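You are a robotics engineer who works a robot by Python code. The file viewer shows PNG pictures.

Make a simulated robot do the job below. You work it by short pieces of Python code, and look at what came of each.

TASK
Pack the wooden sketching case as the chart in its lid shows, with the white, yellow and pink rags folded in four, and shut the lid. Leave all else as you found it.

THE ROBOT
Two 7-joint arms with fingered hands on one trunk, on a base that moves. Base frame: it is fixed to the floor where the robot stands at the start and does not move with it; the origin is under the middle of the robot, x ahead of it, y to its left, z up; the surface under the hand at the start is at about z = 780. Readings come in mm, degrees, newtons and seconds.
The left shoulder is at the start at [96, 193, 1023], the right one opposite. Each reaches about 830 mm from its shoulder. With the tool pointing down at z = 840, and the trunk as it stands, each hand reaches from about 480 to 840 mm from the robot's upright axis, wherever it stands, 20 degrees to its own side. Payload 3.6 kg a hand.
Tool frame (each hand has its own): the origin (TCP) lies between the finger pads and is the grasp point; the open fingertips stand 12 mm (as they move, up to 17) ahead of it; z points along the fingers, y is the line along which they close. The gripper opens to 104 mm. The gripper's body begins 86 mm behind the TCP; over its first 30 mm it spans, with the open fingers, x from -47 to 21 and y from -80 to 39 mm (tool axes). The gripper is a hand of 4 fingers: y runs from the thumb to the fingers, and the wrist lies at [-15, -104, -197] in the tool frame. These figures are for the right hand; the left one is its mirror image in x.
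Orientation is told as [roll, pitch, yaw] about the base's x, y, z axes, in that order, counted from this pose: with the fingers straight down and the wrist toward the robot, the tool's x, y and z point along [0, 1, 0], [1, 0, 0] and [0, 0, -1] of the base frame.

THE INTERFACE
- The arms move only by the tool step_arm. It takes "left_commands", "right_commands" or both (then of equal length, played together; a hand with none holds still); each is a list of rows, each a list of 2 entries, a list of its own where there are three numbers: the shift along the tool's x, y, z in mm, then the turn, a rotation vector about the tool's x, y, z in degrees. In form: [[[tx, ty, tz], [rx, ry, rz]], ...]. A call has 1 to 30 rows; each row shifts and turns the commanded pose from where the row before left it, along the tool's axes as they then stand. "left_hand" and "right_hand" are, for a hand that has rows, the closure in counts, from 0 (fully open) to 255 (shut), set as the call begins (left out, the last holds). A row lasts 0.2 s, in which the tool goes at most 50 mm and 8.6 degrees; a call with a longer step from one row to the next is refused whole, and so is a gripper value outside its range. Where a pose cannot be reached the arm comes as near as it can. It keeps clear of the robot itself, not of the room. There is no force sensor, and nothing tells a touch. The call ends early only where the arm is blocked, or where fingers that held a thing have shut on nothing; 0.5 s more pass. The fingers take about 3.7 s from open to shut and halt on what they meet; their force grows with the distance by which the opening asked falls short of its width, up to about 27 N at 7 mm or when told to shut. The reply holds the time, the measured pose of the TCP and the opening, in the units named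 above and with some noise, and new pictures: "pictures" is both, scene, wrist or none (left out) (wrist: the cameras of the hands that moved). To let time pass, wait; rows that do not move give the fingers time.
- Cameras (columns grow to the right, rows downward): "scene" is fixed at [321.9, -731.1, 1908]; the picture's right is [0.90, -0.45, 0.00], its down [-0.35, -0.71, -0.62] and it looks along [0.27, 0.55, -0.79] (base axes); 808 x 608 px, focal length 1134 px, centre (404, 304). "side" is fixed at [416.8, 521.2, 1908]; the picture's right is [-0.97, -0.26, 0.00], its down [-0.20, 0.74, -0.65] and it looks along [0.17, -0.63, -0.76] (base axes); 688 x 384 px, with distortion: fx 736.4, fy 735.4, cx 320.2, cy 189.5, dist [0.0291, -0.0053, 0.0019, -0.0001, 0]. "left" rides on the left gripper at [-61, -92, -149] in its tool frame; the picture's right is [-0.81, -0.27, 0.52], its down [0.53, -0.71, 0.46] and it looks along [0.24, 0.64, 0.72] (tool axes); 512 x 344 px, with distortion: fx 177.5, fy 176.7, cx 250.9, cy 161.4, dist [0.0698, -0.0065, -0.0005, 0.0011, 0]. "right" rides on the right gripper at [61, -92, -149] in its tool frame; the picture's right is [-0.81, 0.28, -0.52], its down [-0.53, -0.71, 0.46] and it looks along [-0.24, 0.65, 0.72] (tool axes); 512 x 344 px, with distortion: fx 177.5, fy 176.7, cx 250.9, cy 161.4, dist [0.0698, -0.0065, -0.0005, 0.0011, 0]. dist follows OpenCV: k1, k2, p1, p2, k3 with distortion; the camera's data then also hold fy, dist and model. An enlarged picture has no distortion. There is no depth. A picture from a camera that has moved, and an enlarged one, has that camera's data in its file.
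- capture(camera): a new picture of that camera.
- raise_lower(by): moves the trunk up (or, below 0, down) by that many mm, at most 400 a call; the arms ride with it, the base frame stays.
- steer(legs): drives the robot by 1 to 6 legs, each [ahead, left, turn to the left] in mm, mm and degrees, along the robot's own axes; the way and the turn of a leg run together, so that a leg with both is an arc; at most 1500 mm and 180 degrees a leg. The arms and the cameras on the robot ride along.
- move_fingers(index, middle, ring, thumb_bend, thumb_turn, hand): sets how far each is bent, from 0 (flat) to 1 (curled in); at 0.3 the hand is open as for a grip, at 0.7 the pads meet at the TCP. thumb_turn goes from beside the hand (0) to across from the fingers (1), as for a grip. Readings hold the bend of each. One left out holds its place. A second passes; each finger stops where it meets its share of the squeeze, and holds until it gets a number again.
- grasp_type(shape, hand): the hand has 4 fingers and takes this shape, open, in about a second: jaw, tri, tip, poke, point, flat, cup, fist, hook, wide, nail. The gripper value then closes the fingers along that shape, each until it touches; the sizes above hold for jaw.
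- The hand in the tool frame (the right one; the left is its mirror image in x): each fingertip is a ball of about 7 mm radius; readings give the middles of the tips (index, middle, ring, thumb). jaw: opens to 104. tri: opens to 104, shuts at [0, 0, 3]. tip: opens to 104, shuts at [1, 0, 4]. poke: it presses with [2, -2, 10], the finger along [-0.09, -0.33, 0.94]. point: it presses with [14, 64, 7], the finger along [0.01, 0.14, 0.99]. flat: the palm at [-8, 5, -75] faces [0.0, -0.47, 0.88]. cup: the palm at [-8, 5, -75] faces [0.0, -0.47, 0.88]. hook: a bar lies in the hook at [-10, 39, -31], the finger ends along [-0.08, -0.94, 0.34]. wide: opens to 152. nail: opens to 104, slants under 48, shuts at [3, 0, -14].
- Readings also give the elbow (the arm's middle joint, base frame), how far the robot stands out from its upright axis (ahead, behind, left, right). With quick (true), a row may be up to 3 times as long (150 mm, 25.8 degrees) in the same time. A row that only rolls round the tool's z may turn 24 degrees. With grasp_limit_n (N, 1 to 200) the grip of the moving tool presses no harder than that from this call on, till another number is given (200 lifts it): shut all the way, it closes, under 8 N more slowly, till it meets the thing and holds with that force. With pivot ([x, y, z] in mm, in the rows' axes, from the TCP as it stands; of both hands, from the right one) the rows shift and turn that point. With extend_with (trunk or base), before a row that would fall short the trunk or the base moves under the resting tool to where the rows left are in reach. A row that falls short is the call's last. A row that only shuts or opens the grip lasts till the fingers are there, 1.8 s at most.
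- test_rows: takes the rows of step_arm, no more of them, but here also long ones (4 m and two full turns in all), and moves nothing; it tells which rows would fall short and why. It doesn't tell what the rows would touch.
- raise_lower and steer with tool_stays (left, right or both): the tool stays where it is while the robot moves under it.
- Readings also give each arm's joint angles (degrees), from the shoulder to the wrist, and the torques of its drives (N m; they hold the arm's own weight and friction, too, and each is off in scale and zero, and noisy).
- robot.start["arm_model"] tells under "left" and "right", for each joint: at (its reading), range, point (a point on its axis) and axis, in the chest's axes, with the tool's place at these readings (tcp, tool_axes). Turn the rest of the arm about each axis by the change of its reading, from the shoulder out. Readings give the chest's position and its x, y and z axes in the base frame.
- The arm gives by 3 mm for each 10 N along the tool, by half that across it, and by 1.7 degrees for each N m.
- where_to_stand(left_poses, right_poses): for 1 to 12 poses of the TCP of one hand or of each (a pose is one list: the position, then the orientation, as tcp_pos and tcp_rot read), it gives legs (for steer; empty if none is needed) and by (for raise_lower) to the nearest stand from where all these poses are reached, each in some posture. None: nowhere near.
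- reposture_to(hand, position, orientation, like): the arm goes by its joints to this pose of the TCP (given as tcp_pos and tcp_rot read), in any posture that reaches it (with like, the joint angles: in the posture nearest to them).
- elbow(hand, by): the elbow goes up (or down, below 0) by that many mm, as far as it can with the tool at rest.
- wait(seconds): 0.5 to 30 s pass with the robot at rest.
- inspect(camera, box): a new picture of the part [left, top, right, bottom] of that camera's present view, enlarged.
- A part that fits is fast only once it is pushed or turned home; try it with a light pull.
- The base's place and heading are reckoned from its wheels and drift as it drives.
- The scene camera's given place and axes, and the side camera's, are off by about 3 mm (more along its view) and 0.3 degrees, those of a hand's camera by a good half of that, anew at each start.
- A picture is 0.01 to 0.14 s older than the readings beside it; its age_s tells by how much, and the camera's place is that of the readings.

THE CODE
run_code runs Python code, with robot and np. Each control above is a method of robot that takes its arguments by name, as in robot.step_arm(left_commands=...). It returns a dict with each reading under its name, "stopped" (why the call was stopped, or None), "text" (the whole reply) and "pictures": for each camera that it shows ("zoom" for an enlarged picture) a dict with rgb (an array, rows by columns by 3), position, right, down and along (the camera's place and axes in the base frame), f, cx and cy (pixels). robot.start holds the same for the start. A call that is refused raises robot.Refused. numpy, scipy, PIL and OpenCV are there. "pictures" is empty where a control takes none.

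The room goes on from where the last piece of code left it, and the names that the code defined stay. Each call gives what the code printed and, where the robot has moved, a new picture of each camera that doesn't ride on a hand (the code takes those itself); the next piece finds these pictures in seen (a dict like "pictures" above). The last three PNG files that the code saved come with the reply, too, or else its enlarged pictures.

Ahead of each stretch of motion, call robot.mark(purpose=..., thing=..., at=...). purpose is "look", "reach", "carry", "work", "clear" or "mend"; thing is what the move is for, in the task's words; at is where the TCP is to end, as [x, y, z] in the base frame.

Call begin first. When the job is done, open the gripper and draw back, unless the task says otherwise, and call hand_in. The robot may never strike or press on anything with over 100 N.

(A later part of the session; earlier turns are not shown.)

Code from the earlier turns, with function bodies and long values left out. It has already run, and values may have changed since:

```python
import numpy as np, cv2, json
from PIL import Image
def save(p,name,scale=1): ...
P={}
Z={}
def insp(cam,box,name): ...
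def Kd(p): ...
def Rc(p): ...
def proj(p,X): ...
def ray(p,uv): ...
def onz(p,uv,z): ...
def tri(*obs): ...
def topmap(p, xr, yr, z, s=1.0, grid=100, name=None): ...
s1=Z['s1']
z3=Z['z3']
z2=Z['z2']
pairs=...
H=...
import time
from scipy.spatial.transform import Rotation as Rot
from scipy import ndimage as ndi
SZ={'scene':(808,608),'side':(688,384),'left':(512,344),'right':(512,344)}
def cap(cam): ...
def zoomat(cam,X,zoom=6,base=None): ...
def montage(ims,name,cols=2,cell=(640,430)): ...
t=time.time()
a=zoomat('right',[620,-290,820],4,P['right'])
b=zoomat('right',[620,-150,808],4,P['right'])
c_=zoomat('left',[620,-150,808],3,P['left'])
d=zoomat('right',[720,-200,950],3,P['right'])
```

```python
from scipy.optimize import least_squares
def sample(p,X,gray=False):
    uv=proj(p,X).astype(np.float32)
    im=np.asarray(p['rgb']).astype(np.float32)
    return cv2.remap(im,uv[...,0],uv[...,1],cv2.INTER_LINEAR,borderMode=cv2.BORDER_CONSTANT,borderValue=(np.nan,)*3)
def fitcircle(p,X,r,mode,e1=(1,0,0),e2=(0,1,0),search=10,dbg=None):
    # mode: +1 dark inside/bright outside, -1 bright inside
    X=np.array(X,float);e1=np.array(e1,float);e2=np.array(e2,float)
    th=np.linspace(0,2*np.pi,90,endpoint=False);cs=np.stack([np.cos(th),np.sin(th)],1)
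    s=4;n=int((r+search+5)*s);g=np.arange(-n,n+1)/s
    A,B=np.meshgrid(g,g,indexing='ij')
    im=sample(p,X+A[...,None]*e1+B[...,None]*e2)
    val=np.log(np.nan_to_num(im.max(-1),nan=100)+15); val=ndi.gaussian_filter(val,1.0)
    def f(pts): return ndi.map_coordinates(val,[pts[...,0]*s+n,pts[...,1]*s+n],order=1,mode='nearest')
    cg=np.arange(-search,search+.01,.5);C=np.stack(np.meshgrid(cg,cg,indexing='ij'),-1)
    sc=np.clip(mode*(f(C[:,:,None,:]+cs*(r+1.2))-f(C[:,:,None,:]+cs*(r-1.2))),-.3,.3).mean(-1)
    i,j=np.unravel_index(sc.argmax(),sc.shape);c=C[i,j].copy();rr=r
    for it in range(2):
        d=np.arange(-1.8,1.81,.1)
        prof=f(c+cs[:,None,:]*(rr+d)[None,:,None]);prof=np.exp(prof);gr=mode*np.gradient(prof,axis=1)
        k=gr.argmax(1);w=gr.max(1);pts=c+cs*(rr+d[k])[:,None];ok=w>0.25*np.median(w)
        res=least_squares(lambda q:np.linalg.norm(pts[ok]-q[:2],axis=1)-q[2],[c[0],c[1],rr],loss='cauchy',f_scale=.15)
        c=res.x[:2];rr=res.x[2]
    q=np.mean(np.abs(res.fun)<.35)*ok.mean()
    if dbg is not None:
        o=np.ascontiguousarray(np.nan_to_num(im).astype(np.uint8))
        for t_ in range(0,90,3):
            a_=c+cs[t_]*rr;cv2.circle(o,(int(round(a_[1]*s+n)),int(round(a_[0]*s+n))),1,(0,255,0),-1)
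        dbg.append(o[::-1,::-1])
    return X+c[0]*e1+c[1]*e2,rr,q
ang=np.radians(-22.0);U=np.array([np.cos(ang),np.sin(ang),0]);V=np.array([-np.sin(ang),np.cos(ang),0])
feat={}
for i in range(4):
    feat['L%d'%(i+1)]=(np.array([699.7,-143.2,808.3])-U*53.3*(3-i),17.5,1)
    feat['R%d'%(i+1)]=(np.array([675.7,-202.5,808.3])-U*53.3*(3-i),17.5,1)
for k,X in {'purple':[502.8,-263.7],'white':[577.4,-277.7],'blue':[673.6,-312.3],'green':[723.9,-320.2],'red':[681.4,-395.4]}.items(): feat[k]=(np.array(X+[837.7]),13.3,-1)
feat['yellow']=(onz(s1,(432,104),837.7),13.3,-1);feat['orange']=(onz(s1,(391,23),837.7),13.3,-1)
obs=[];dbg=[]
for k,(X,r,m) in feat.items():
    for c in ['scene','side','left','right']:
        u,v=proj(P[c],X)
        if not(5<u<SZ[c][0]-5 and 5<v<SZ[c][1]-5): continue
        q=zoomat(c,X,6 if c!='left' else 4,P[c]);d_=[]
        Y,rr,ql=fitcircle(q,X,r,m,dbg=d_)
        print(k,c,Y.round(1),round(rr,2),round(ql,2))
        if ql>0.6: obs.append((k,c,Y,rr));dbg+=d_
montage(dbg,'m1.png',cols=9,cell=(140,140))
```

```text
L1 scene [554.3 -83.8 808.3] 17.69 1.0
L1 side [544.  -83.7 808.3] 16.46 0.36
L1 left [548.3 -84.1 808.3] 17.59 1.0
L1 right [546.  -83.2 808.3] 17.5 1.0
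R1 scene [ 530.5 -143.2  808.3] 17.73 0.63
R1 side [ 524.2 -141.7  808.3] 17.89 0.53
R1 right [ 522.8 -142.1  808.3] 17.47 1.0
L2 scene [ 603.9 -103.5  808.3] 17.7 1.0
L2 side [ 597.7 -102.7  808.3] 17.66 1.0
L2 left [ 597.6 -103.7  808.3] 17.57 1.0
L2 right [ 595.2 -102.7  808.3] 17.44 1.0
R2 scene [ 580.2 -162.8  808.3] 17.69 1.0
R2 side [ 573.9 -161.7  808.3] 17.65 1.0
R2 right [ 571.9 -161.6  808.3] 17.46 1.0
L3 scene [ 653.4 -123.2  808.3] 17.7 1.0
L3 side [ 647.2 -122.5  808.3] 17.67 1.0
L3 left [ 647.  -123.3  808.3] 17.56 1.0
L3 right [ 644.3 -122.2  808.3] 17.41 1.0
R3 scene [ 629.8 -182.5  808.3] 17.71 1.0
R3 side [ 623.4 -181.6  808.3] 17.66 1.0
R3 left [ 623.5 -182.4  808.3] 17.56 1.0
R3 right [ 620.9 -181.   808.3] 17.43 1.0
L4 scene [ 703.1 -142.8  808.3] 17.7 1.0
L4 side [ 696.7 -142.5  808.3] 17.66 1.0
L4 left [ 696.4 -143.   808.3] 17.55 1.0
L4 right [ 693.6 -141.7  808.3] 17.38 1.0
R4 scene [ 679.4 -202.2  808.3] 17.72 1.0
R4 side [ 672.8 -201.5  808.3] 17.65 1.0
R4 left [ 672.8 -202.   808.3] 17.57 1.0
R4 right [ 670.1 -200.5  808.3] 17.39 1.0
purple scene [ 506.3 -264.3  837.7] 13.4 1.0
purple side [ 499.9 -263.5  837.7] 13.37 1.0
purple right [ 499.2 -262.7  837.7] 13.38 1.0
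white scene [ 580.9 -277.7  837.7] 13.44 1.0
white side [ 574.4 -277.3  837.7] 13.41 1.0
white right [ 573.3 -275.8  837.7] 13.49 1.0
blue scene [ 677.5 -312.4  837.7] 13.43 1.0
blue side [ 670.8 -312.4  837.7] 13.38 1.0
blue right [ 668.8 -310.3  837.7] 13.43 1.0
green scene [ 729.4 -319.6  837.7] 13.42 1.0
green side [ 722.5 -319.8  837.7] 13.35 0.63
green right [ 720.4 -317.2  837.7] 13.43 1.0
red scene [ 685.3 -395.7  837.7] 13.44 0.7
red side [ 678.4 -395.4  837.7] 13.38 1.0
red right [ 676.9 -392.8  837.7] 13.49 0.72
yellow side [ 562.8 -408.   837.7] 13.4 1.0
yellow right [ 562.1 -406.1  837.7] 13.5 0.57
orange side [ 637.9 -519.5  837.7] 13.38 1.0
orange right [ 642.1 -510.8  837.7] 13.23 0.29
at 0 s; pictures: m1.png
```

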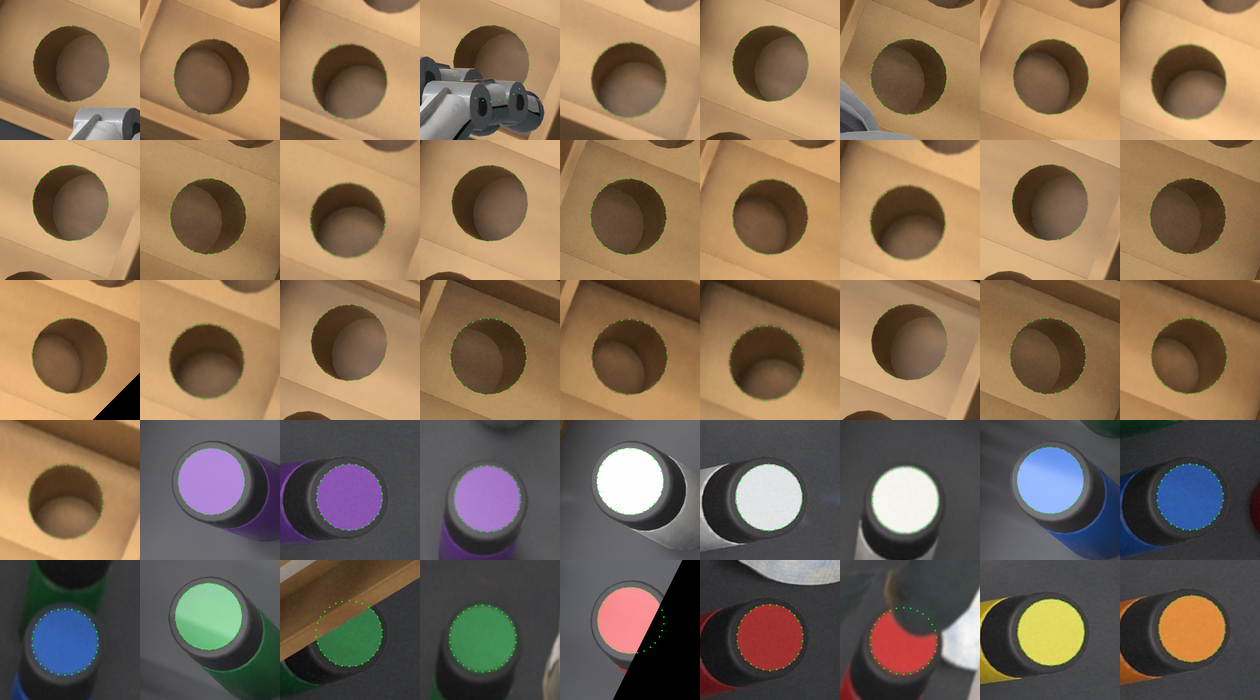

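```python
ch={}
for k,a,b in [('y',(484,123),(141,118)),('br',(429,200),(183,222)),('w',(513,160),(185,79)),('p',(456,231),(223,182))]:
    ch[k],e=tri((P['right'],(a[0]/2-.25,a[1]/2-.25)),(s1,b));print(k,ch[k].round(1),e)
e2=V;e1=(ch['y']-ch['br']+ch['w']-ch['p']);e1-=e2*(e1@e2);e1/=np.linalg.norm(e1);print('lid dir',e1,np.degrees(np.arctan2(e1@U,e1[2])))
E1=e1.copy()
dbg=[]
obs=[o for o in obs if not o[0].startswith('ch')]
for i in range(4):
  for nm,a,b in [('chL',ch['br'],ch['y']),('chR',ch['p'],ch['w'])]:
    X=a+(b-a)*i/3;k=nm+str(i);feat[k]=(X,19,1)
    for c in ['scene','side','left','right']:
        u,v=proj(P[c],X)
        if not(5<u<SZ[c][0]-5 and 5<v<SZ[c][1]-5): continue
        q=zoomat(c,X,6 if c!='left' else 3,P[c]);d_=[]
        Y,rr,ql=fitcircle(q,X,19.5,1,e1=E1,e2=V,search=14,dbg=d_)
        print(k,c,Y.round(1),round(rr,2),round(ql,2))
        if ql>0.9: obs.append((k,c,Y,rr));dbg+=d_
montage(dbg,'m1.png',cols=9,cell=(140,140))
```

```text
y [ 797.3 -174.7 1003.7] [1.9, 1.9]
br [ 764.4 -160.7  871. ] [1.4, 1.4]
w [ 774.6 -232.  1002.1] [2.5, 2.5]
p [ 742.2 -219.2  870.7] [1.1, 1.1]
lid dir [ 0.23964348 -0.09682225  0.96602094] 14.978930305819215
chL0 scene [ 768.9 -158.4  883.5] 19.64 0.24
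chL0 side [ 765.1 -160.7  873.3] 19.25 1.0
chL0 left [ 764.2 -161.6  871.7] 19.08 1.0
chL0 right [ 763.4 -161.6  868.8] 19.13 1.0
chR0 scene [ 741.6 -227.8  880.7] 18.91 0.23
chR0 side [ 742.3 -219.6  871.7] 19.26 1.0
chR0 left [ 742.  -219.8  870.8] 19.14 1.0
chR0 right [ 741.3 -219.4  868. ] 19.17 1.0
chL1 scene [ 773.9 -159.6  902.2] 19.31 0.19
chL1 side [ 776.  -165.3  917.3] 19.27 1.0
chL1 left [ 775.2 -166.   915.5] 19.13 1.0
chL1 right [ 774.4 -166.2  912.9] 19.24 1.0
chR1 scene [ 753.3 -233.7  930. ] 18.96 0.91
chR1 side [ 753.2 -224.   916. ] 19.29 1.0
chR1 left [ 752.9 -224.1  914.9] 19.13 1.0
chR1 right [ 752.2 -223.8  912.2] 19.19 1.0
chL2 scene [ 789.  -166.3  963.4] 18.98 0.31
chL2 side [ 787.  -169.9  961.4] 19.28 1.0
chL2 left [ 786.2 -170.4  959.3] 19.16 1.0
chL2 right [ 785.4 -170.6  956.9] 19.26 1.0
chR2 scene [ 764.  -238.1  973.6] 18.99 0.91
chR2 side [ 764.1 -228.4  960.3] 19.28 1.0
chR2 right [ 763.1 -228.3  956.5] 19.19 1.0
chL3 scene [ 797.1 -185.9 1018.7] 19.33 0.53
chL3 side [ 797.9 -174.5 1005.4] 19.26 0.94
chL3 right [ 796.4 -175.  1000.8] 19.23 1.0
chR3 scene [ 774.8 -242.5 1017.3] 19.1 0.44
chR3 side [ 775.  -232.8 1004.6] 19.26 0.94
chR3 right [ 774.  -232.6 1000.6] 19.21 1.0
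at 0 s; pictures: m1.png
```

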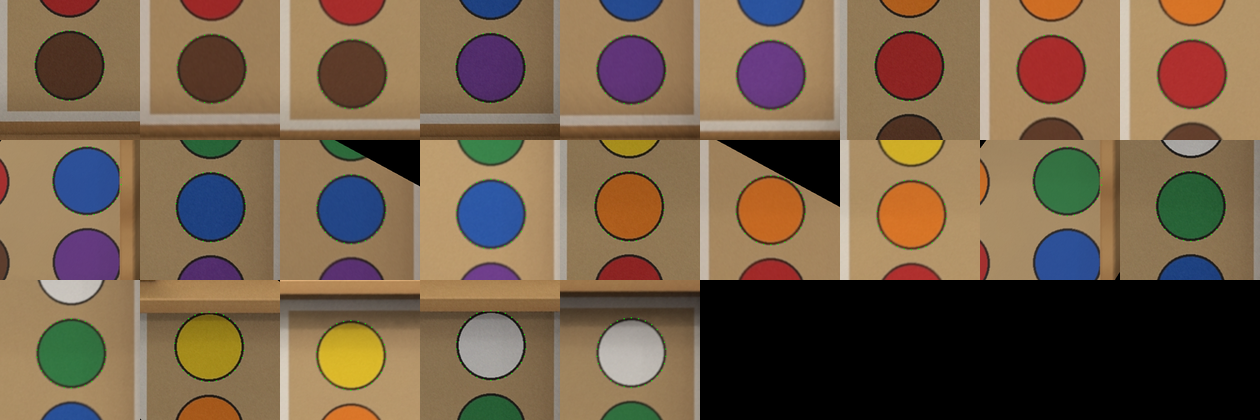

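```python
obs=[o for o in obs if not (o[0].startswith('ch') and o[1]=='scene')]
cams=['scene','side','left','right']
names=sorted({o[0] for o in obs})
OB=[(k,c,(Rc(P[c])@(Y-P[c]['position']))) for k,c,Y,rr in obs]
OB=[(k,c,v[:2]/v[2]) for k,c,v in OB]
def unpack(x):
    cp={c:x[6*i:6*i+6] for i,c in enumerate(cams)};pts={k:x[24+3*i:27+3*i] for i,k in enumerate(names)};return cp,pts
def resid(x):
    cp,pts=unpack(x);r=[]
    Rs={c:Rot.from_rotvec(cp[c][3:]).as_matrix()@Rc(P[c]) for c in cams}
    for k,c,n in OB:
        v=Rs[c]@(pts[k]-P[c]['position']-Rc(P[c]).T@cp[c][:3]);r+=list((v[:2]/v[2]-n)*v[2]/0.25)
    for c in cams:
        s=1 if c in('scene','side') else .65
        r+=list(cp[c][:3]/(np.array([2,2,4])*s))+list(np.degrees(cp[c][3:])/(.2*s))
    for grp in (['L1','L2','L3','L4','R1','R2','R3','R4'],['purple','white','blue','green','red','yellow','orange']):
        z=np.array([pts[k][2] for k in grp]);r+=list((z-z.mean())/.1)
    return np.array(r)
x0=np.concatenate([np.zeros(24)]+[feat[k][0] for k in names])
sol=least_squares(resid,x0,x_scale='jac')
cp,pts=unpack(sol.x)
print('rms',np.sqrt(np.mean(sol.fun[:2*len(OB)]**2))*.25)
cov=np.linalg.inv(sol.jac.T@sol.jac);sd=np.sqrt(np.diag(cov))
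for c in cams: print(c,cp[c][:3].round(1),np.degrees(cp[c][3:]).round(2))
for i,k in enumerate(names): print(k,pts[k].round(1),sd[24+3*i:27+3*i].round(1))
CORR=dict(cp)
def fix(p,cam=None):
    cam=cam or p['cam'];q=dict(p);c=CORR[cam];R=Rc(p)
    q['position']=np.array(p['position'])+R.T@c[:3];R2=Rot.from_rotvec(c[3:]).as_matrix()@R
    q['right'],q['down'],q['along']=R2;q['cam']=cam;return q
d=pts['L4']-pts['L1']+pts['R4']-pts['R1'];print(np.degrees(np.arctan2(d[1],d[0])),np.linalg.norm(d)/6)
```

```text
rms 0.029813159850880396
scene [-0.8  0.4  0.9] [ 0.12  0.17 -0.06]
side [-0.3  0.6  1. ] [0.   0.05 0.19]
left [-0.5  0.4  0.9] [ 0.    0.05 -0.03]
right [ 1.1  0.  -0. ] [-0.02 -0.1  -0.07]
L1 [549.  -83.6 805.8] [1.4 1.1 2.1]
L2 [ 598.6 -103.3  805.8] [1.5 1.1 2.1]
L3 [ 648.2 -123.   805.8] [1.6 1.1 2.1]
L4 [ 697.8 -142.7  805.9] [1.7 1.1 2.1]
R1 [ 525.4 -142.9  805.8] [1.4 1.1 2.1]
R2 [ 575.  -162.6  805.8] [1.5 1.1 2.1]
R3 [ 624.6 -182.3  805.8] [1.6 1.1 2.1]
R4 [ 674.1 -202.   805.8] [1.7 1.2 2.1]
blue [ 672.3 -312.5  835.9] [1.7 1.3 2.1]
chL0 [ 767.5 -162.9  867.5] [1.8 1.2 2. ]
chL1 [ 778.6 -167.5  911.8] [1.8 1.1 1.9]
chL2 [ 789.7 -171.9  956.1] [1.8 1.1 1.8]
chL3 [ 800.7 -176.4 1000.4] [1.8 1.1 1.7]
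chR0 [ 744.5 -221.1  867.3] [1.8 1.2 2. ]
chR1 [ 755.5 -225.5  911.7] [1.8 1.2 1.9]
chR2 [ 766.5 -230.   956. ] [1.8 1.2 1.8]
chR3 [ 777.5 -234.4 1000.4] [1.8 1.2 1.7]
green [ 724.1 -319.6  836. ] [1.8 1.3 2.1]
orange [ 640.2 -519.9  836. ] [1.7 1.8 2.1]
purple [ 501.3 -264.3  836. ] [1.4 1.2 2.1]
red [ 680.2 -395.6  836. ] [1.7 1.5 2.1]
white [ 575.9 -277.7  836. ] [1.5 1.2 2.1]
yellow [ 564.7 -408.6  836. ] [1.6 1.5 2.1]
-21.68212771335213 53.34925062947999
at 0 s; pictures: none, as the robot has not moved
```

```python
ANG=-21.68;ang=np.radians(ANG);U=np.array([np.cos(ang),np.sin(ang),0]);V=np.array([-np.sin(ang),np.cos(ang),0]);Zax=np.array([0,0,1.])
def T2B(u,v=None,z=None):
    if v is None: u,v,z=u
    return U*u+V*v+Zax*z
def B2T(X): X=np.asarray(X,float);return np.array([X@U,X@V,X[2]])
for k in names: print(k,B2T(pts[k]).round(1))
def tmap(p,ur,vr,z,s=1.0,grid=50,name=None,marks=()):
    us=ur[1]-np.arange(int((ur[1]-ur[0])*s))/s;vs=vr[1]-np.arange(int((vr[1]-vr[0])*s))/s
    Vv,Uu=np.meshgrid(vs,us)
    uv=proj(p,Uu[...,None]*U+Vv[...,None]*V+z*Zax).astype(np.float32)
    im=np.ascontiguousarray(cv2.remap(np.asarray(p['rgb']).astype(np.uint8),uv[...,0],uv[...,1],cv2.INTER_CUBIC))
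    if grid:
        ov=im.copy()
        gu=np.arange(np.ceil(ur[0]/grid)*grid,ur[1],grid);gv=np.arange(np.ceil(vr[0]/grid)*grid,vr[1],grid)
        for x in gu: r=int(round((ur[1]-x)*s));cv2.line(ov,(0,r),(im.shape[1],r),(0,255,255),1)
        for y in gv: c=int(round((vr[1]-y)*s));cv2.line(ov,(c,0),(c,im.shape[0]),(0,255,255),1)
        im=cv2.addWeighted(ov,0.25,im,0.75,0)
        for x in gu: r=int(round((ur[1]-x)*s));cv2.putText(im,str(int(x)),(2,r-2),0,0.4,(0,255,255),1)
        for y in gv: c=int(round((vr[1]-y)*s));cv2.putText(im,str(int(y)),(c+2,12),0,0.4,(0,255,255),1)
    for m in marks: cv2.circle(im,(int(round((vr[1]-m[1])*s)),int(round((ur[1]-m[0])*s))),4,(255,0,0),1)
    if name: Image.fromarray(im).save(name)
    return im
q=fix(zoomat('scene',[650,-50,810],2.2,P['scene']))
tmap(q,(480,800),(-30,420),828,2.5,20,'m1.png')
tmap(fix(P['side']),(400,1150),(-850,350),778,1.1,50,'m2.png')
```

```text
L1 [541.1 125.2 805.8]
L2 [594.5 125.2 805.8]
L3 [647.8 125.2 805.8]
L4 [701.1 125.2 805.9]
R1 [541.1  61.3 805.8]
R2 [594.4  61.4 805.8]
R3 [647.7  61.3 805.8]
R4 [701.1  61.3 805.8]
blue [740.2 -42.  835.9]
chL0 [773.4 132.1 867.5]
chL1 [785.4 132.  911.8]
chL2 [797.3 131.9 956.1]
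chL3 [ 809.2  131.8 1000.4]
chR0 [773.5  69.5 867.3]
chR1 [785.3  69.5 911.7]
chR2 [797.3  69.4 956. ]
chR3 [ 809.1   69.4 1000.4]
green [791.  -29.5 836. ]
orange [ 786.9 -246.6  836. ]
purple [563.4 -60.4 836. ]
red [ 778.2 -116.3  836. ]
white [637.7 -45.3 836. ]
yellow [ 675.7 -171.1  836. ]
at 0 s; pictures: m1.png, m2.png
```

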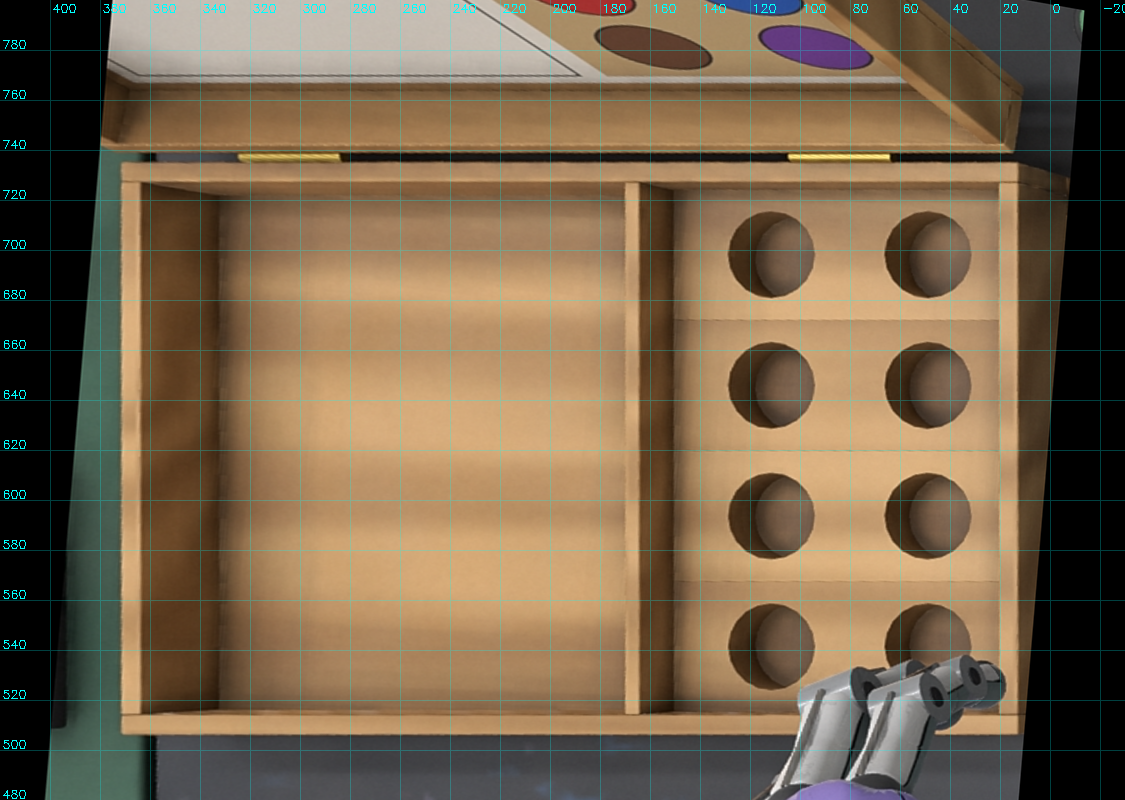

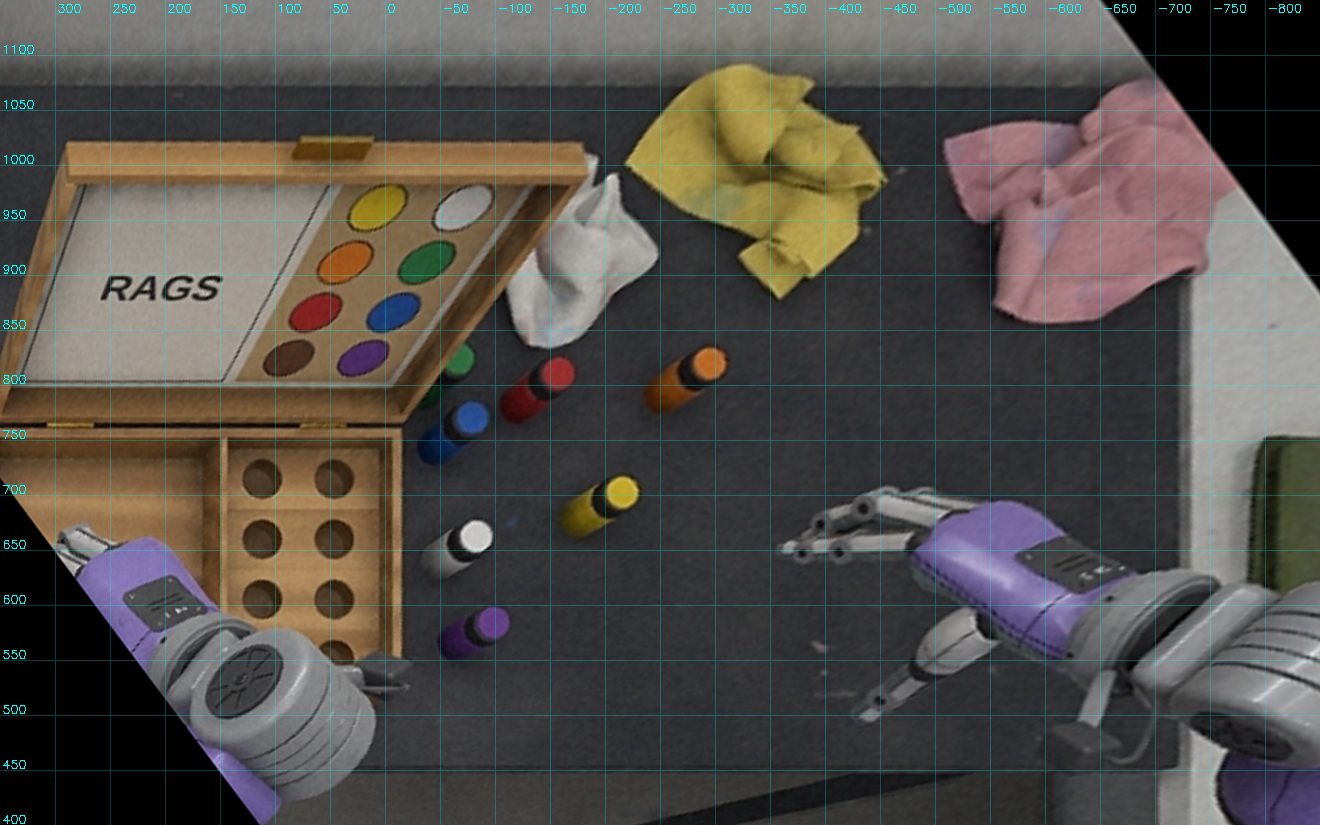

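```python
R0=np.array([[0,1,0],[1,0,0],[0,0,-1.]]).T
def RPY(rpy): return Rot.from_euler('xyz',rpy,degrees=True).as_matrix()@R0
def toRPY(R): return Rot.from_matrix(R@R0.T).as_euler('xyz',degrees=True)
def RT(yaw=0,pitch=0,roll=0):
    # yaw counted from the table's depth direction
    return RPY([roll,pitch,yaw+ANG])
ST=dict(robot.start)
CMD={h:(np.array(ST[h+'_tcp_pos'],float),RPY(ST[h+'_tcp_rot'])) for h in('left','right')}
def upd(r):
    for k,v in r.items():
        if k not in('pictures',): ST[k]=v
    return r
def meas(h): return np.array(ST[h+'_tcp_pos'],float),RPY(ST[h+'_tcp_rot'])
def sync(*hs):
    for h in (hs or('left','right')): CMD[h]=meas(h)
def status(*hs):
    for h in (hs or('left','right')):
        p,R=meas(h);e=p-CMD[h][0];a=np.degrees(Rot.from_matrix(R@CMD[h][1].T).as_rotvec())
        rp=toRPY(R);rp[2]-=ANG
        print(h,'T',B2T(p).round(1),'rpy',rp.round(1),'err',B2T(e).round(1),a.round(1),'gap',ST[h+'_finger_gap'],'q',ST[h+'_joint angles'])
    print('t',ST['time_s'],'stopped',ST['stopped'])
def dense(start,wps,blend):
    pts=[start]+list(wps);n=len(pts)
    def lerp(a,b,t): return a[0]+(b[0]-a[0])*t, a[1]@Rot.from_rotvec(Rot.from_matrix(a[1].T@b[1]).as_rotvec()*t).as_matrix()
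    out=[];prev=pts[0]
    for i in range(1,n):
        if i<n-1:
            fa,fb=blend[i-1];A=lerp(pts[i],pts[i-1],fa);B=lerp(pts[i],pts[i+1],fb)
        else: A=pts[i]
        out+=[lerp(prev,A,t) for t in np.linspace(0,1,20,endpoint=False)]
        if i<n-1:
            out+=[lerp(lerp(A,pts[i],t),lerp(pts[i],B,t),t) for t in np.linspace(0,1,20,endpoint=False)];prev=B
    out.append(pts[-1]);return out
def plan(W,v=45,w=7.5,blend=35,acc=0.45,start=None,vend=None):
    start=start or CMD;hs=list(W);n=len(W[hs[0]])
    L=[max(np.linalg.norm(([start[h]]+W[h])[i+1][0]-([start[h]]+W[h])[i][0]) for h in hs) for i in range(n)]
    bl=blend if hasattr(blend,'__len__') else [blend]*n
    B=[(min(.5,bl[i]/max(L[i],1e-6)),min(.5,bl[i]/max(L[i+1],1e-6))) for i in range(n-1)]
    D={h:dense(start[h],W[h],B) for h in hs};m=len(D[hs[0]])
    vs=v if hasattr(v,'__len__') else [v]*n
    vv=np.concatenate([np.r_[np.full(20,vs[i]),np.linspace(vs[i],vs[i+1],20)] if i<n-1 else np.full(20,vs[i]) for i in range(n)])
    ds=np.array([max(max(np.linalg.norm(D[h][i+1][0]-D[h][i][0])/vv[i],np.degrees(Rot.from_matrix(D[h][i][1].T@D[h][i+1][1]).magnitude())/w) for h in hs) for i in range(m-1)])+1e-9
    S=np.r_[0,np.cumsum(ds)];tot=S[-1]
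    sg=np.linspace(0,tot,2001);sm=(sg[1:]+sg[:-1])/2
    sp=np.minimum(1,np.sqrt(2*acc*np.minimum(sm,tot-sm)));tt=np.r_[0,np.cumsum(np.diff(sg)/sp)]
    N=max(1,int(np.ceil(tt[-1])));sk=np.interp(np.linspace(0,tt[-1],N+1)[1:],tt,sg)
    out={}
    for h in hs:
        o=[]
        for s in sk:
            i=min(np.searchsorted(S,s,side='right')-1,m-2);t=min(1,(s-S[i])/ds[i]);a,b=D[h][i],D[h][i+1]
            o.append((a[0]+(b[0]-a[0])*t,a[1]@Rot.from_rotvec(Rot.from_matrix(a[1].T@b[1]).as_rotvec()*t).as_matrix()))
        out[h]=o
    return out
def rows_of(start,poses):
    rows=[];p,R=start
    for q,Q in poses:
        rows.append([[round(float(x),3) for x in R.T@(q-p)],[round(float(x),4) for x in np.degrees(Rot.from_matrix(R.T@Q).as_rotvec())]]);p,R=q,Q
    return rows
def play(PP,grip=None,**kw):
    hs=list(PP);N=len(PP[hs[0]]);r=None
    for a in range(0,N,30):
        args=dict(kw)
        for h in hs:
            args[h+'_commands']=rows_of(CMD[h],PP[h][a:a+30])
            if grip and h in grip and a==0: args[h+'_hand']=int(grip[h])
        r=upd(robot.step_arm(**args))
        for h in hs: CMD[h]=PP[h][min(a+30,N)-1]
        if r['stopped']:
            print('STOPPED',r['stopped']);status(*hs);sync(*hs);raise RuntimeError('stopped')
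    return r
def go(W,grip=None,v=45,w=7.5,blend=35,acc=.45,**kw):
    return play(plan(W,v,w,blend,acc),grip,**kw)
def hold(grip,n=1,**kw):
    return play({h:[CMD[h]]*n for h in grip},grip,**kw)
def test(W,start=None):
    start=start or CMD
    r=robot.test_rows(**{h+'_commands':rows_of(start[h],W[h]) for h in W});return r['text']
def PT(u,v,z,yaw=0,pitch=0,roll=0): return (T2B(u,v,z),RT(yaw,pitch,roll))
def mark(purpose,thing,pose): robot.mark(purpose=purpose,thing=thing,at=[round(float(x),1) for x in (pose[0] if isinstance(pose,tuple) else pose)])
J={k:B2T(pts[k]) for k in names}
for nm,yaw in [('white',40),('yellow',40),('orange',20),('blue',-40),('green',0),('red',20),('purple',40),('L4',40),('R4',40),('L1',40),('R1',40),('R2',-40),('R3',-40)]:
    print(nm,test({'right':[PT(J[nm][0],J[nm][1],920,yaw),PT(J[nm][0],J[nm][1],835,yaw)]})[:400])
mark('reach','yellow paint jar',T2B(J['yellow']))
r=upd(robot.grasp_type(shape='tri',hand='right'));print(r['text'])
a=zoomat('side',CMD['right'][0]+[0,0,40],3.5);b=cap('right');c_=zoomat('scene',CMD['right'][0]+[0,0,40],2.5);d=zoomat('scene',pts['white']-[0,0,28],6)
montage([a,b,c_,d],'m1.png')
```

```text
white every row is in reach
right fingertips at the last pose, as now bent (base frame): [[629.0, -253.0, 832.0], [635.0, -269.0, 831.0], [641.0, -285.0, 835.0], [520.0, -296.0, 833.0]]
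yellow every row is in reach
right fingertips at the last pose, as now bent (base frame): [[618.0, -384.0, 832.0], [624.0, -400.0, 831.0], [630.0, -416.0, 835.0], [509.0, -427.0, 833.0]]
orange every row is in reach
right fingertips at the last pose, as now bent (base frame): [[699.0, -515.0, 832.0], [699.0, -532.0, 831.0], [699.0, -549.0, 835.0], [581.0, -518.0, 833.0]]
blue every row is in reach
right fingertips at the last pose, as now bent (base frame): [[705.0, -360.0, 832.0], [691.0, -369.0, 831.0], [676.0, -377.0, 835.0], [644.0, -260.0, 833.0]]
green every row is in reach
right fingertips at the last pose, as now bent (base frame): [[780.0, -335.0, 832.0], [775.0, -351.0, 831.0], [769.0, -367.0, 835.0], [669.0, -297.0, 833.0]]
red every row is in reach
right fingertips at the last pose, as now bent (base frame): [[738.0, -391.0, 832.0], [739.0, -408.0, 831.0], [739.0, -425.0, 835.0], [621.0, -393.0, 833.0]]
purple every row is in reach
right fingertips at the last pose, as now bent (base frame): [[554.0, -240.0, 832.0], [561.0, -256.0, 831.0], [566.0, -272.0, 835.0], [445.0, -283.0, 833.0]]
L4 every row is in reach
right fingertips at the last pose, as now bent (base frame): [[751.0, -118.0, 832.0], [757.0, -134.0, 831.0], [763.0, -150.0, 835.0], [642.0, -161.0, 833.0]]
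R4 every row is in reach
right fingertips at the last pose, as now bent (base frame): [[727.0, -178.0, 832.0], [734.0, -193.0, 831.0], [739.0, -210.0, 835.0], [618.0, -220.0, 833.0]]
L1 every row is in reach
right fingertips at the last pose, as now bent (base frame): [[602.0, -59.0, 832.0], [608.0, -75.0, 831.0], [614.0, -91.0, 835.0], [493.0, -102.0, 833.0]]
R1 every row is in reach
right fingertips at the last pose, as now bent (base frame): [[578.0, -119.0, 832.0], [585.0, -134.0, 831.0], [590.0, -151.0, 835.0], [469.0, -161.0, 833.0]]
R2 right hand would fall short: row 1, 2 (row 1: joint 2, 6 at its end (1 is at the shoulder); short by 12.0 mm and 3.0 degrees; another posture of the arm reaches the last pose; with extend_with the robot looks for a place from which the rows are in reach)
right fingertips at the last pose, as now bent (base frame): [[608.0, -210.0, 832.0], [593.0, -219.0, 831.0], [578.0, -227.0, 835.0], [547.0, -11
R3 right hand would fall short: row 1, 2 (row 1: joint 2 at its end (1 is at the shoulder); short by 24.0 mm and 5.0 degrees; another posture of the arm reaches the last pose; with extend_with the robot looks for a place from which the rows are in reach)
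right fingertips at the last pose, as now bent (base frame): [[657.0, -230.0, 832.0], [643.0, -239.0, 831.0], [628.0, -247.0, 835.0], [597.0, -130.0
time_s: 0.9
left_tcp_pos: [567.6, 151.1, 1059.8]
left_tcp_rot: [-0.1, 0.0, 0.0]
left_finger_gap: 103.7
left_shape: jaw
left_bend: [0.3, 0.3, 0.3, 0.3, 0.97]
left_fingertips: [[-6.0, 57.6, 3.3], [10.8, 59.4, 4.1], [28.1, 60.3, -0.6], [-0.2, -58.3, 1.6]]
left_joint angles: [145.5, 41.7, -71.1, 98.5, 77.5, -98.3, 53.7]
left_joint torques: [15.31, -0.05, 5.24, -2.05, -0.27, 0.52, 0.22]
left_elbow: [331.0, 380.0, 1113.0]
right_tcp_pos: [394.1, -282.1, 1094.4]
right_tcp_rot: [0.0, 0.0, 0.0]
right_finger_gap: 102.2
right_shape: tri
right_bend: [0.31, 0.3, 0.92, 0.3, 0.97]
right_fingertips: [[8.4, 58.1, 2.6], [-9.3, 58.7, 3.7], [-25.1, -7.3, -50.2], [-0.3, -59.6, 1.6]]
right_joint angles: [53.4, 118.9, 25.6, 120.9, 114.8, -78.6, 39.9]
right_joint torques: [3.07, 6.15, 4.31, -5.76, -0.47, 0.74, -0.07]
right_elbow: [75.0, -460.0, 1186.0]
trunk travel left (down, up): [-250.0, 286.0]
robot x, y, heading: [1.7, 0.6, -0.3]
stands out: [640.0, 290.0, 450.0, 540.0]
chest position: [79.9, 0.0, 1034.9]
chest axes: [[0.8014, 0.0, -0.5981], [0.0, 1.0, 0.0], [0.5981, 0.0, 0.8014]]
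at 1 s; pictures: scene, side, m1.png
```

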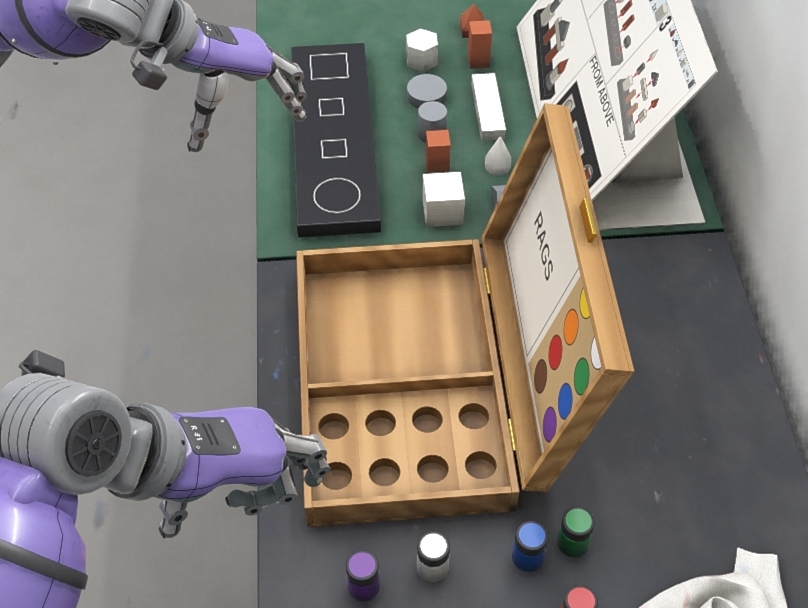

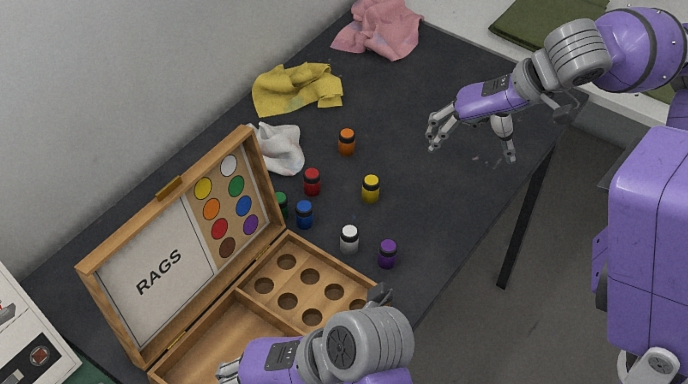

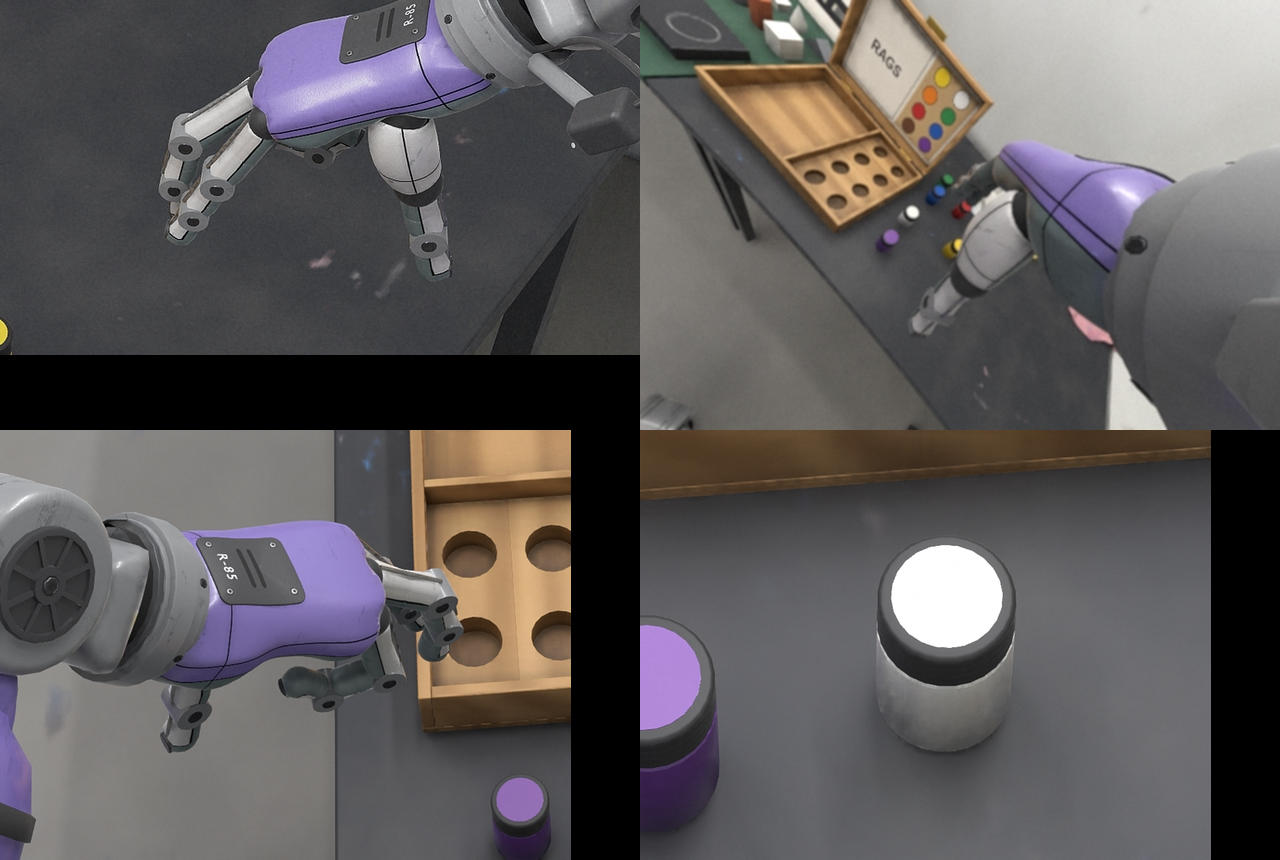

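```python
u,v,_=J['yellow']
tg=PT(u,v,836,40)
mark('reach','yellow paint jar',tg)
go({'right':[PT(u,v,915,40),tg]},{'right':120},v=[45,25],blend=40)
status('right');print(ST['right_fingertips'],ST['chest position'])
a=zoomat('right',tg[0]-[0,0,20],2.5);b=zoomat('side',tg[0],6)
montage([a,b],'m1.png')
```

```text
right T [ 675.7 -171.   835.3] rpy [-0.2  0.  39.9] err [-0.   0.1 -0.7] [-0.2 -0.1 -0.1] gap 54.6 q [-1.0, 110.4, 24.2, 92.6, 112.7, -38.0, -11.3]
t 3.7 stopped None
[[7.6, 34.9, 3.7], [-9.2, 34.2, 4.1], [-24.8, -6.4, -55.1], [0.1, -35.0, 2.7]] [79.9, 0.0, 1034.9]
at 4 s; pictures: scene, side, m1.png
```

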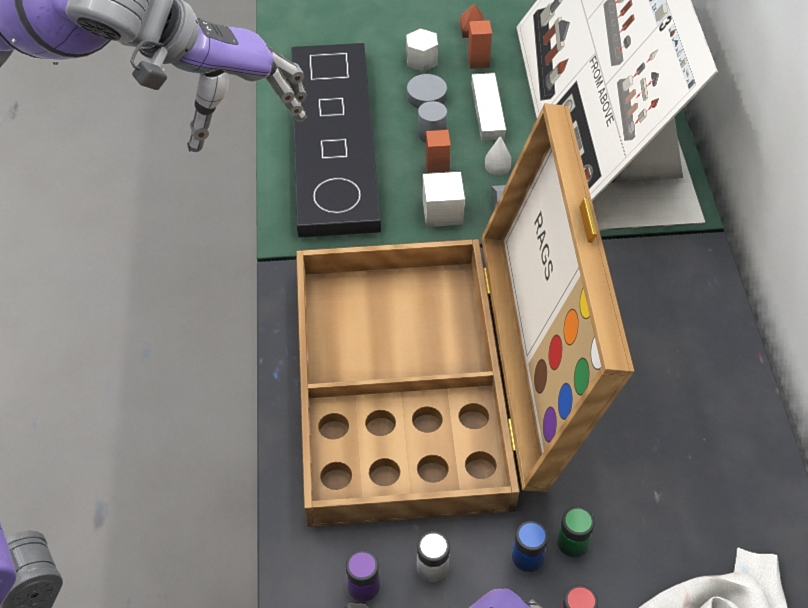

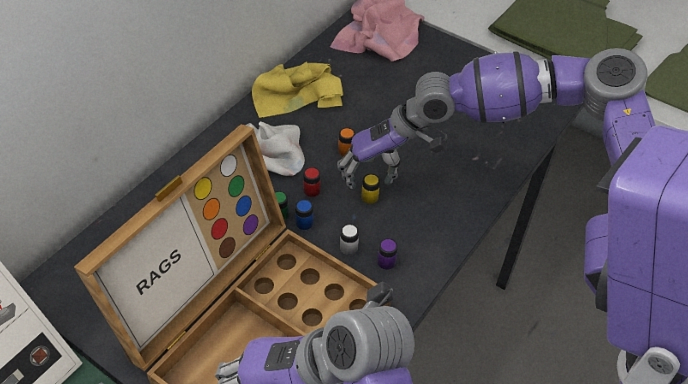

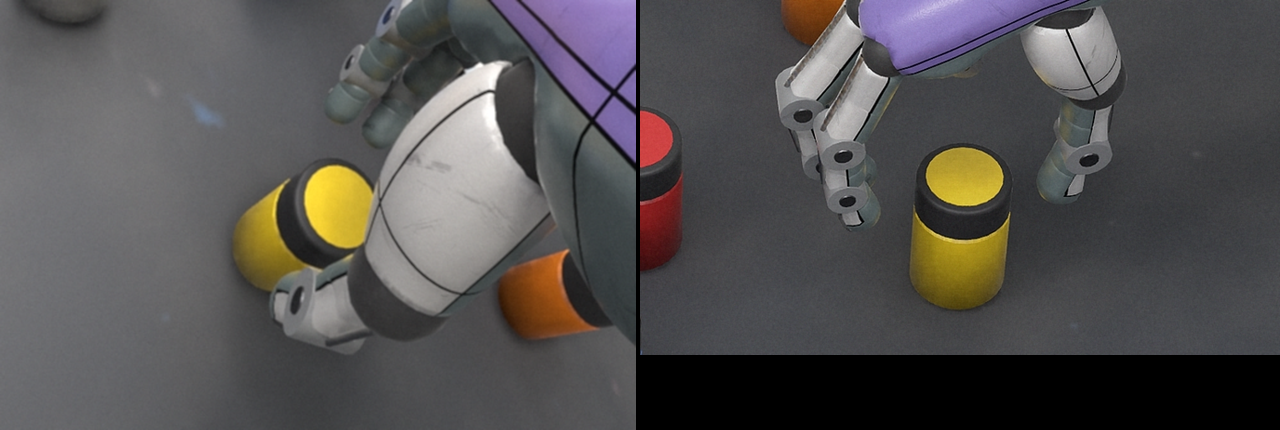

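```python
dbg=[]
q=fix(zoomat('right',pts['yellow'],4));q2=fix(b)
Y1,r1,q1=fitcircle(q,pts['yellow'],13.4,-1,dbg=dbg);Y2,r2,q2_=fitcircle(q2,pts['yellow'],13.4,-1,dbg=dbg)
print(B2T(Y1).round(2),r1,q1,B2T(Y2).round(2),r2,q2_)
print(tri((q,proj(q,Y1)),(q2,proj(q2,Y2))),pts['yellow'])
for k in ['white','purple','red','blue','orange','R1','R2','L1']:
    uv=proj(cap('right'),pts[k]);print(k,uv.round())
    if 10<uv[0]<500 and 10<uv[1]<334:
        qq=fix(zoomat('right',pts[k],3));Y,rr,ql=fitcircle(qq,pts[k],*feat[k][1:],dbg=dbg);print(k,(B2T(Y)-J[k]).round(2),round(rr,2),ql)
# overlay fingertips and a jar model on the side picture
def overlay(p,Xs,col=(0,255,0),r=1):
    im=np.ascontiguousarray(np.asarray(p['rgb'] ).astype(np.uint8)).copy()
    for uv in proj(p,np.array(Xs).reshape(-1,3)):
        cv2.circle(im,(int(round(uv[0])),int(round(uv[1]))),r,col,-1)
    q=dict(p);q['rgb']=im;return q
def ring(X,r,n=40,R=np.eye(3)):
    th=np.linspace(0,2*np.pi,n,endpoint=False);return np.array(X)+np.stack([np.cos(th)*r,np.sin(th)*r,0*th],1)@R.T
def tips(h):
    p,R=meas(h);return p+np.array(ST[h+'_fingertips'])@R.T
def ballring(p,X,r):
    d=X-p['position'];d/=np.linalg.norm(d);a=np.cross(d,[0,1,0]);a/=np.linalg.norm(a);return ring(X,r,24,np.stack([a,np.cross(d,a),d],1))
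o=overlay(q2,np.concatenate([ballring(q2,t,7) for t in tips('right')]+[ring(pts['yellow']-[0,0,dz],17) for dz in (16,58)]))
o2=overlay(q,np.concatenate([ballring(q,t,7) for t in tips('right')]+[ring(pts['yellow']-[0,0,dz],17) for dz in (16,58)]))
montage([o,o2],'m1.png',cols=1,cell=(1376,764));montage(dbg,'m2.png',cols=8,cell=(140,140))
```

```text
[ 675.1  -172.28  835.96] 13.380353845412888 0.8111111111111111 [ 675.68 -171.11  835.96] 13.408714637313627 1.0
(array([ 564.82634674, -409.85307991,  834.44551949]), [0.1, 0.1]) [ 564.65780374 -408.638424    835.95605993]
white [168.  98.]
white [-0.28 -1.69  0.  ] 13.51 1.0
purple [ 63. 109.]
purple [ 0.08 -1.48  0.  ] 13.35 1.0
red [285. 139.]
red [-4.3   4.89  0.  ] 13.06 0.24444444444444446
blue [243.  98.]
blue [-0.93 -1.7   0.  ] 13.43 1.0
orange [338. 222.]
orange [-7.39 -1.32  0.  ] 13.72 0.2888888888888889
R1 [-8. 14.]
R2 [82. 34.]
R2 [-0.09 -2.01  0.  ] 17.51 0.7999999999999999
L1 [-23. -38.]
at 4 s; pictures: m1.png, m2.png
```

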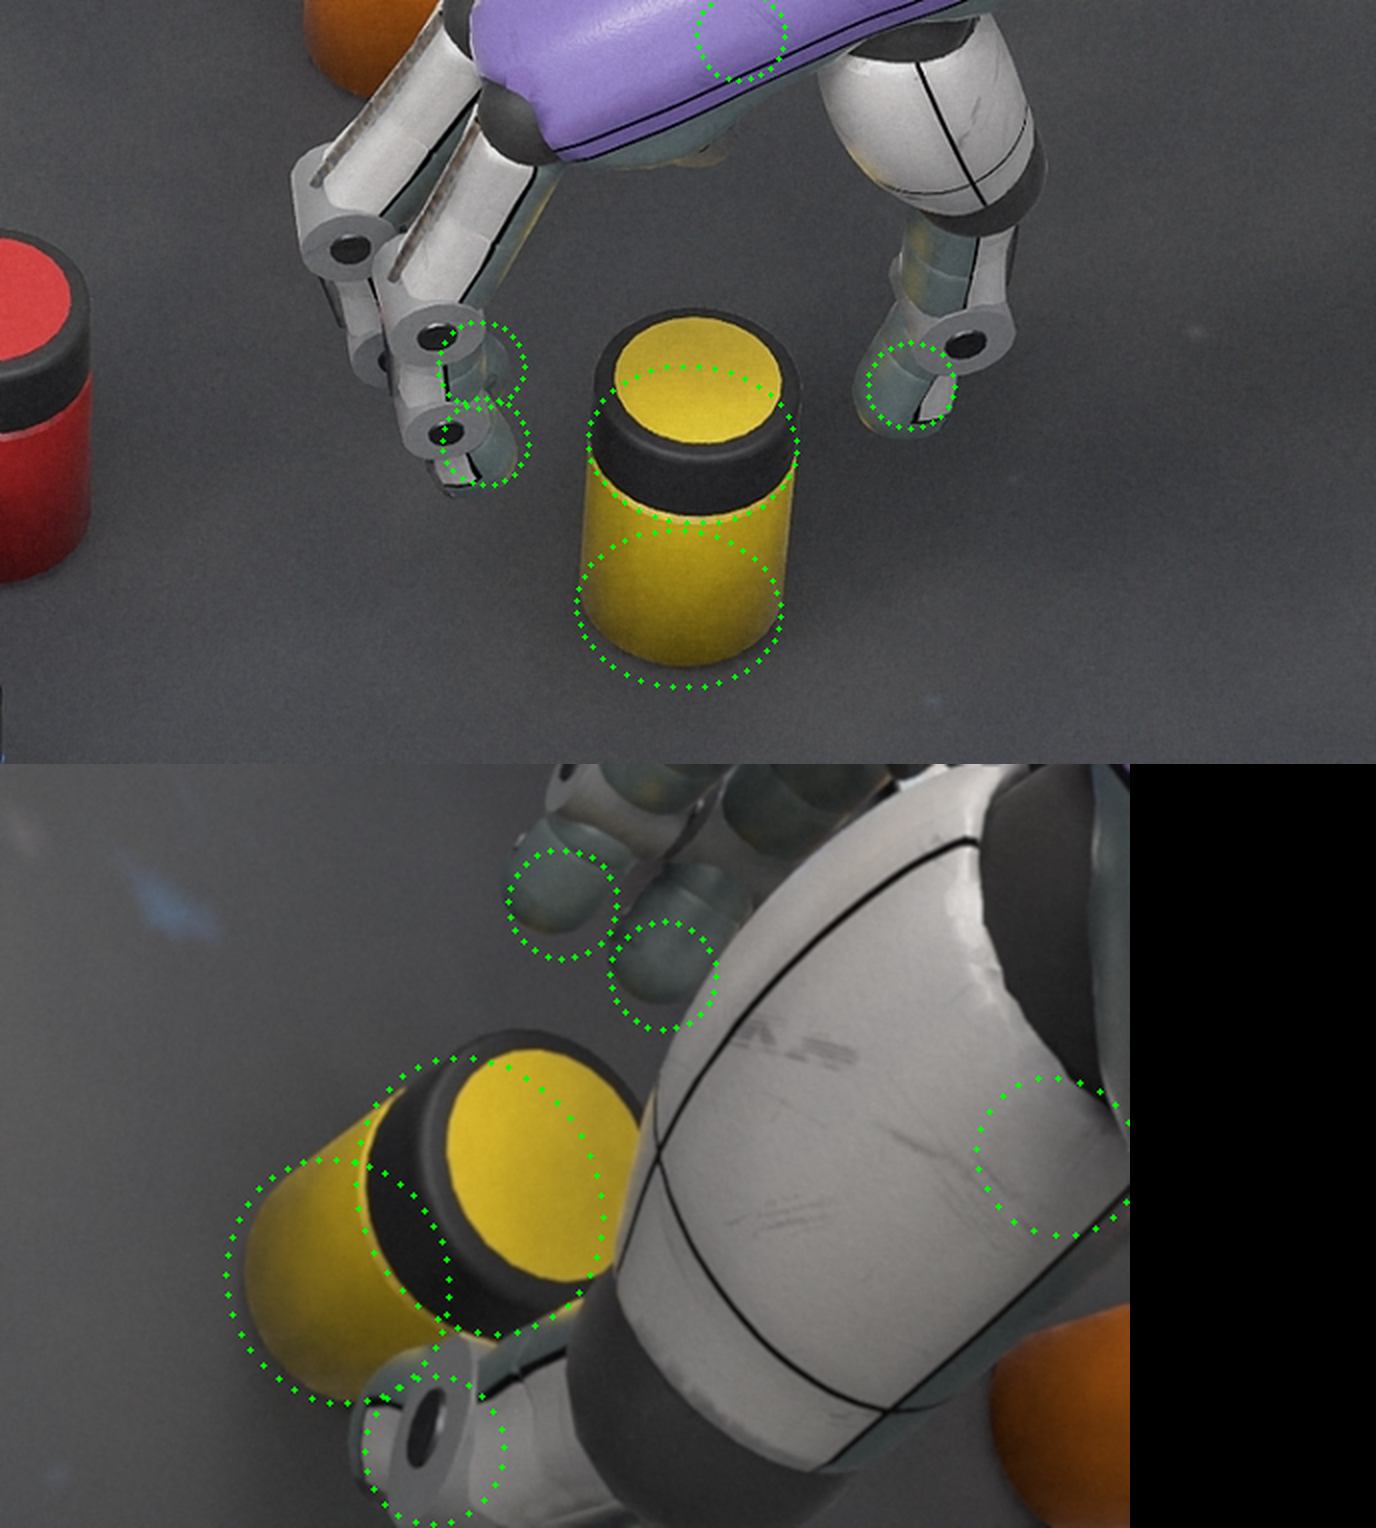

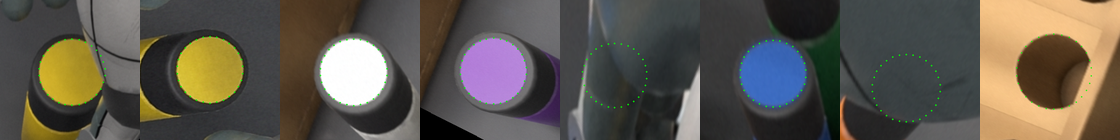

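```python
u,v,_=J['yellow']
go({'right':[PT(u,v-0.8,830.5,40)]},v=20)
hold({'right':255},grasp_limit_n=10)
status('right');print(ST['right_fingertips'])
a=zoomat('right',CMD['right'][0]-[0,0,20],3);b=zoomat('side',CMD['right'][0],6)
montage([a,b],'m1.png')
```

```text
right T [ 675.8 -171.8  830.9] rpy [-0.2 -0.1 39.9] err [0.1 0.1 0.4] [-0.2 -0.2 -0.1] gap 25.7 q [-1.5, 110.2, 24.2, 92.6, 112.5, -37.4, -11.4]
t 6.3 stopped None
[[9.2, 18.7, 5.2], [-9.1, 19.1, 3.8], [-25.0, -7.4, -59.4], [-0.9, -24.3, 2.4]]
at 6 s; pictures: scene, side, m1.png
```

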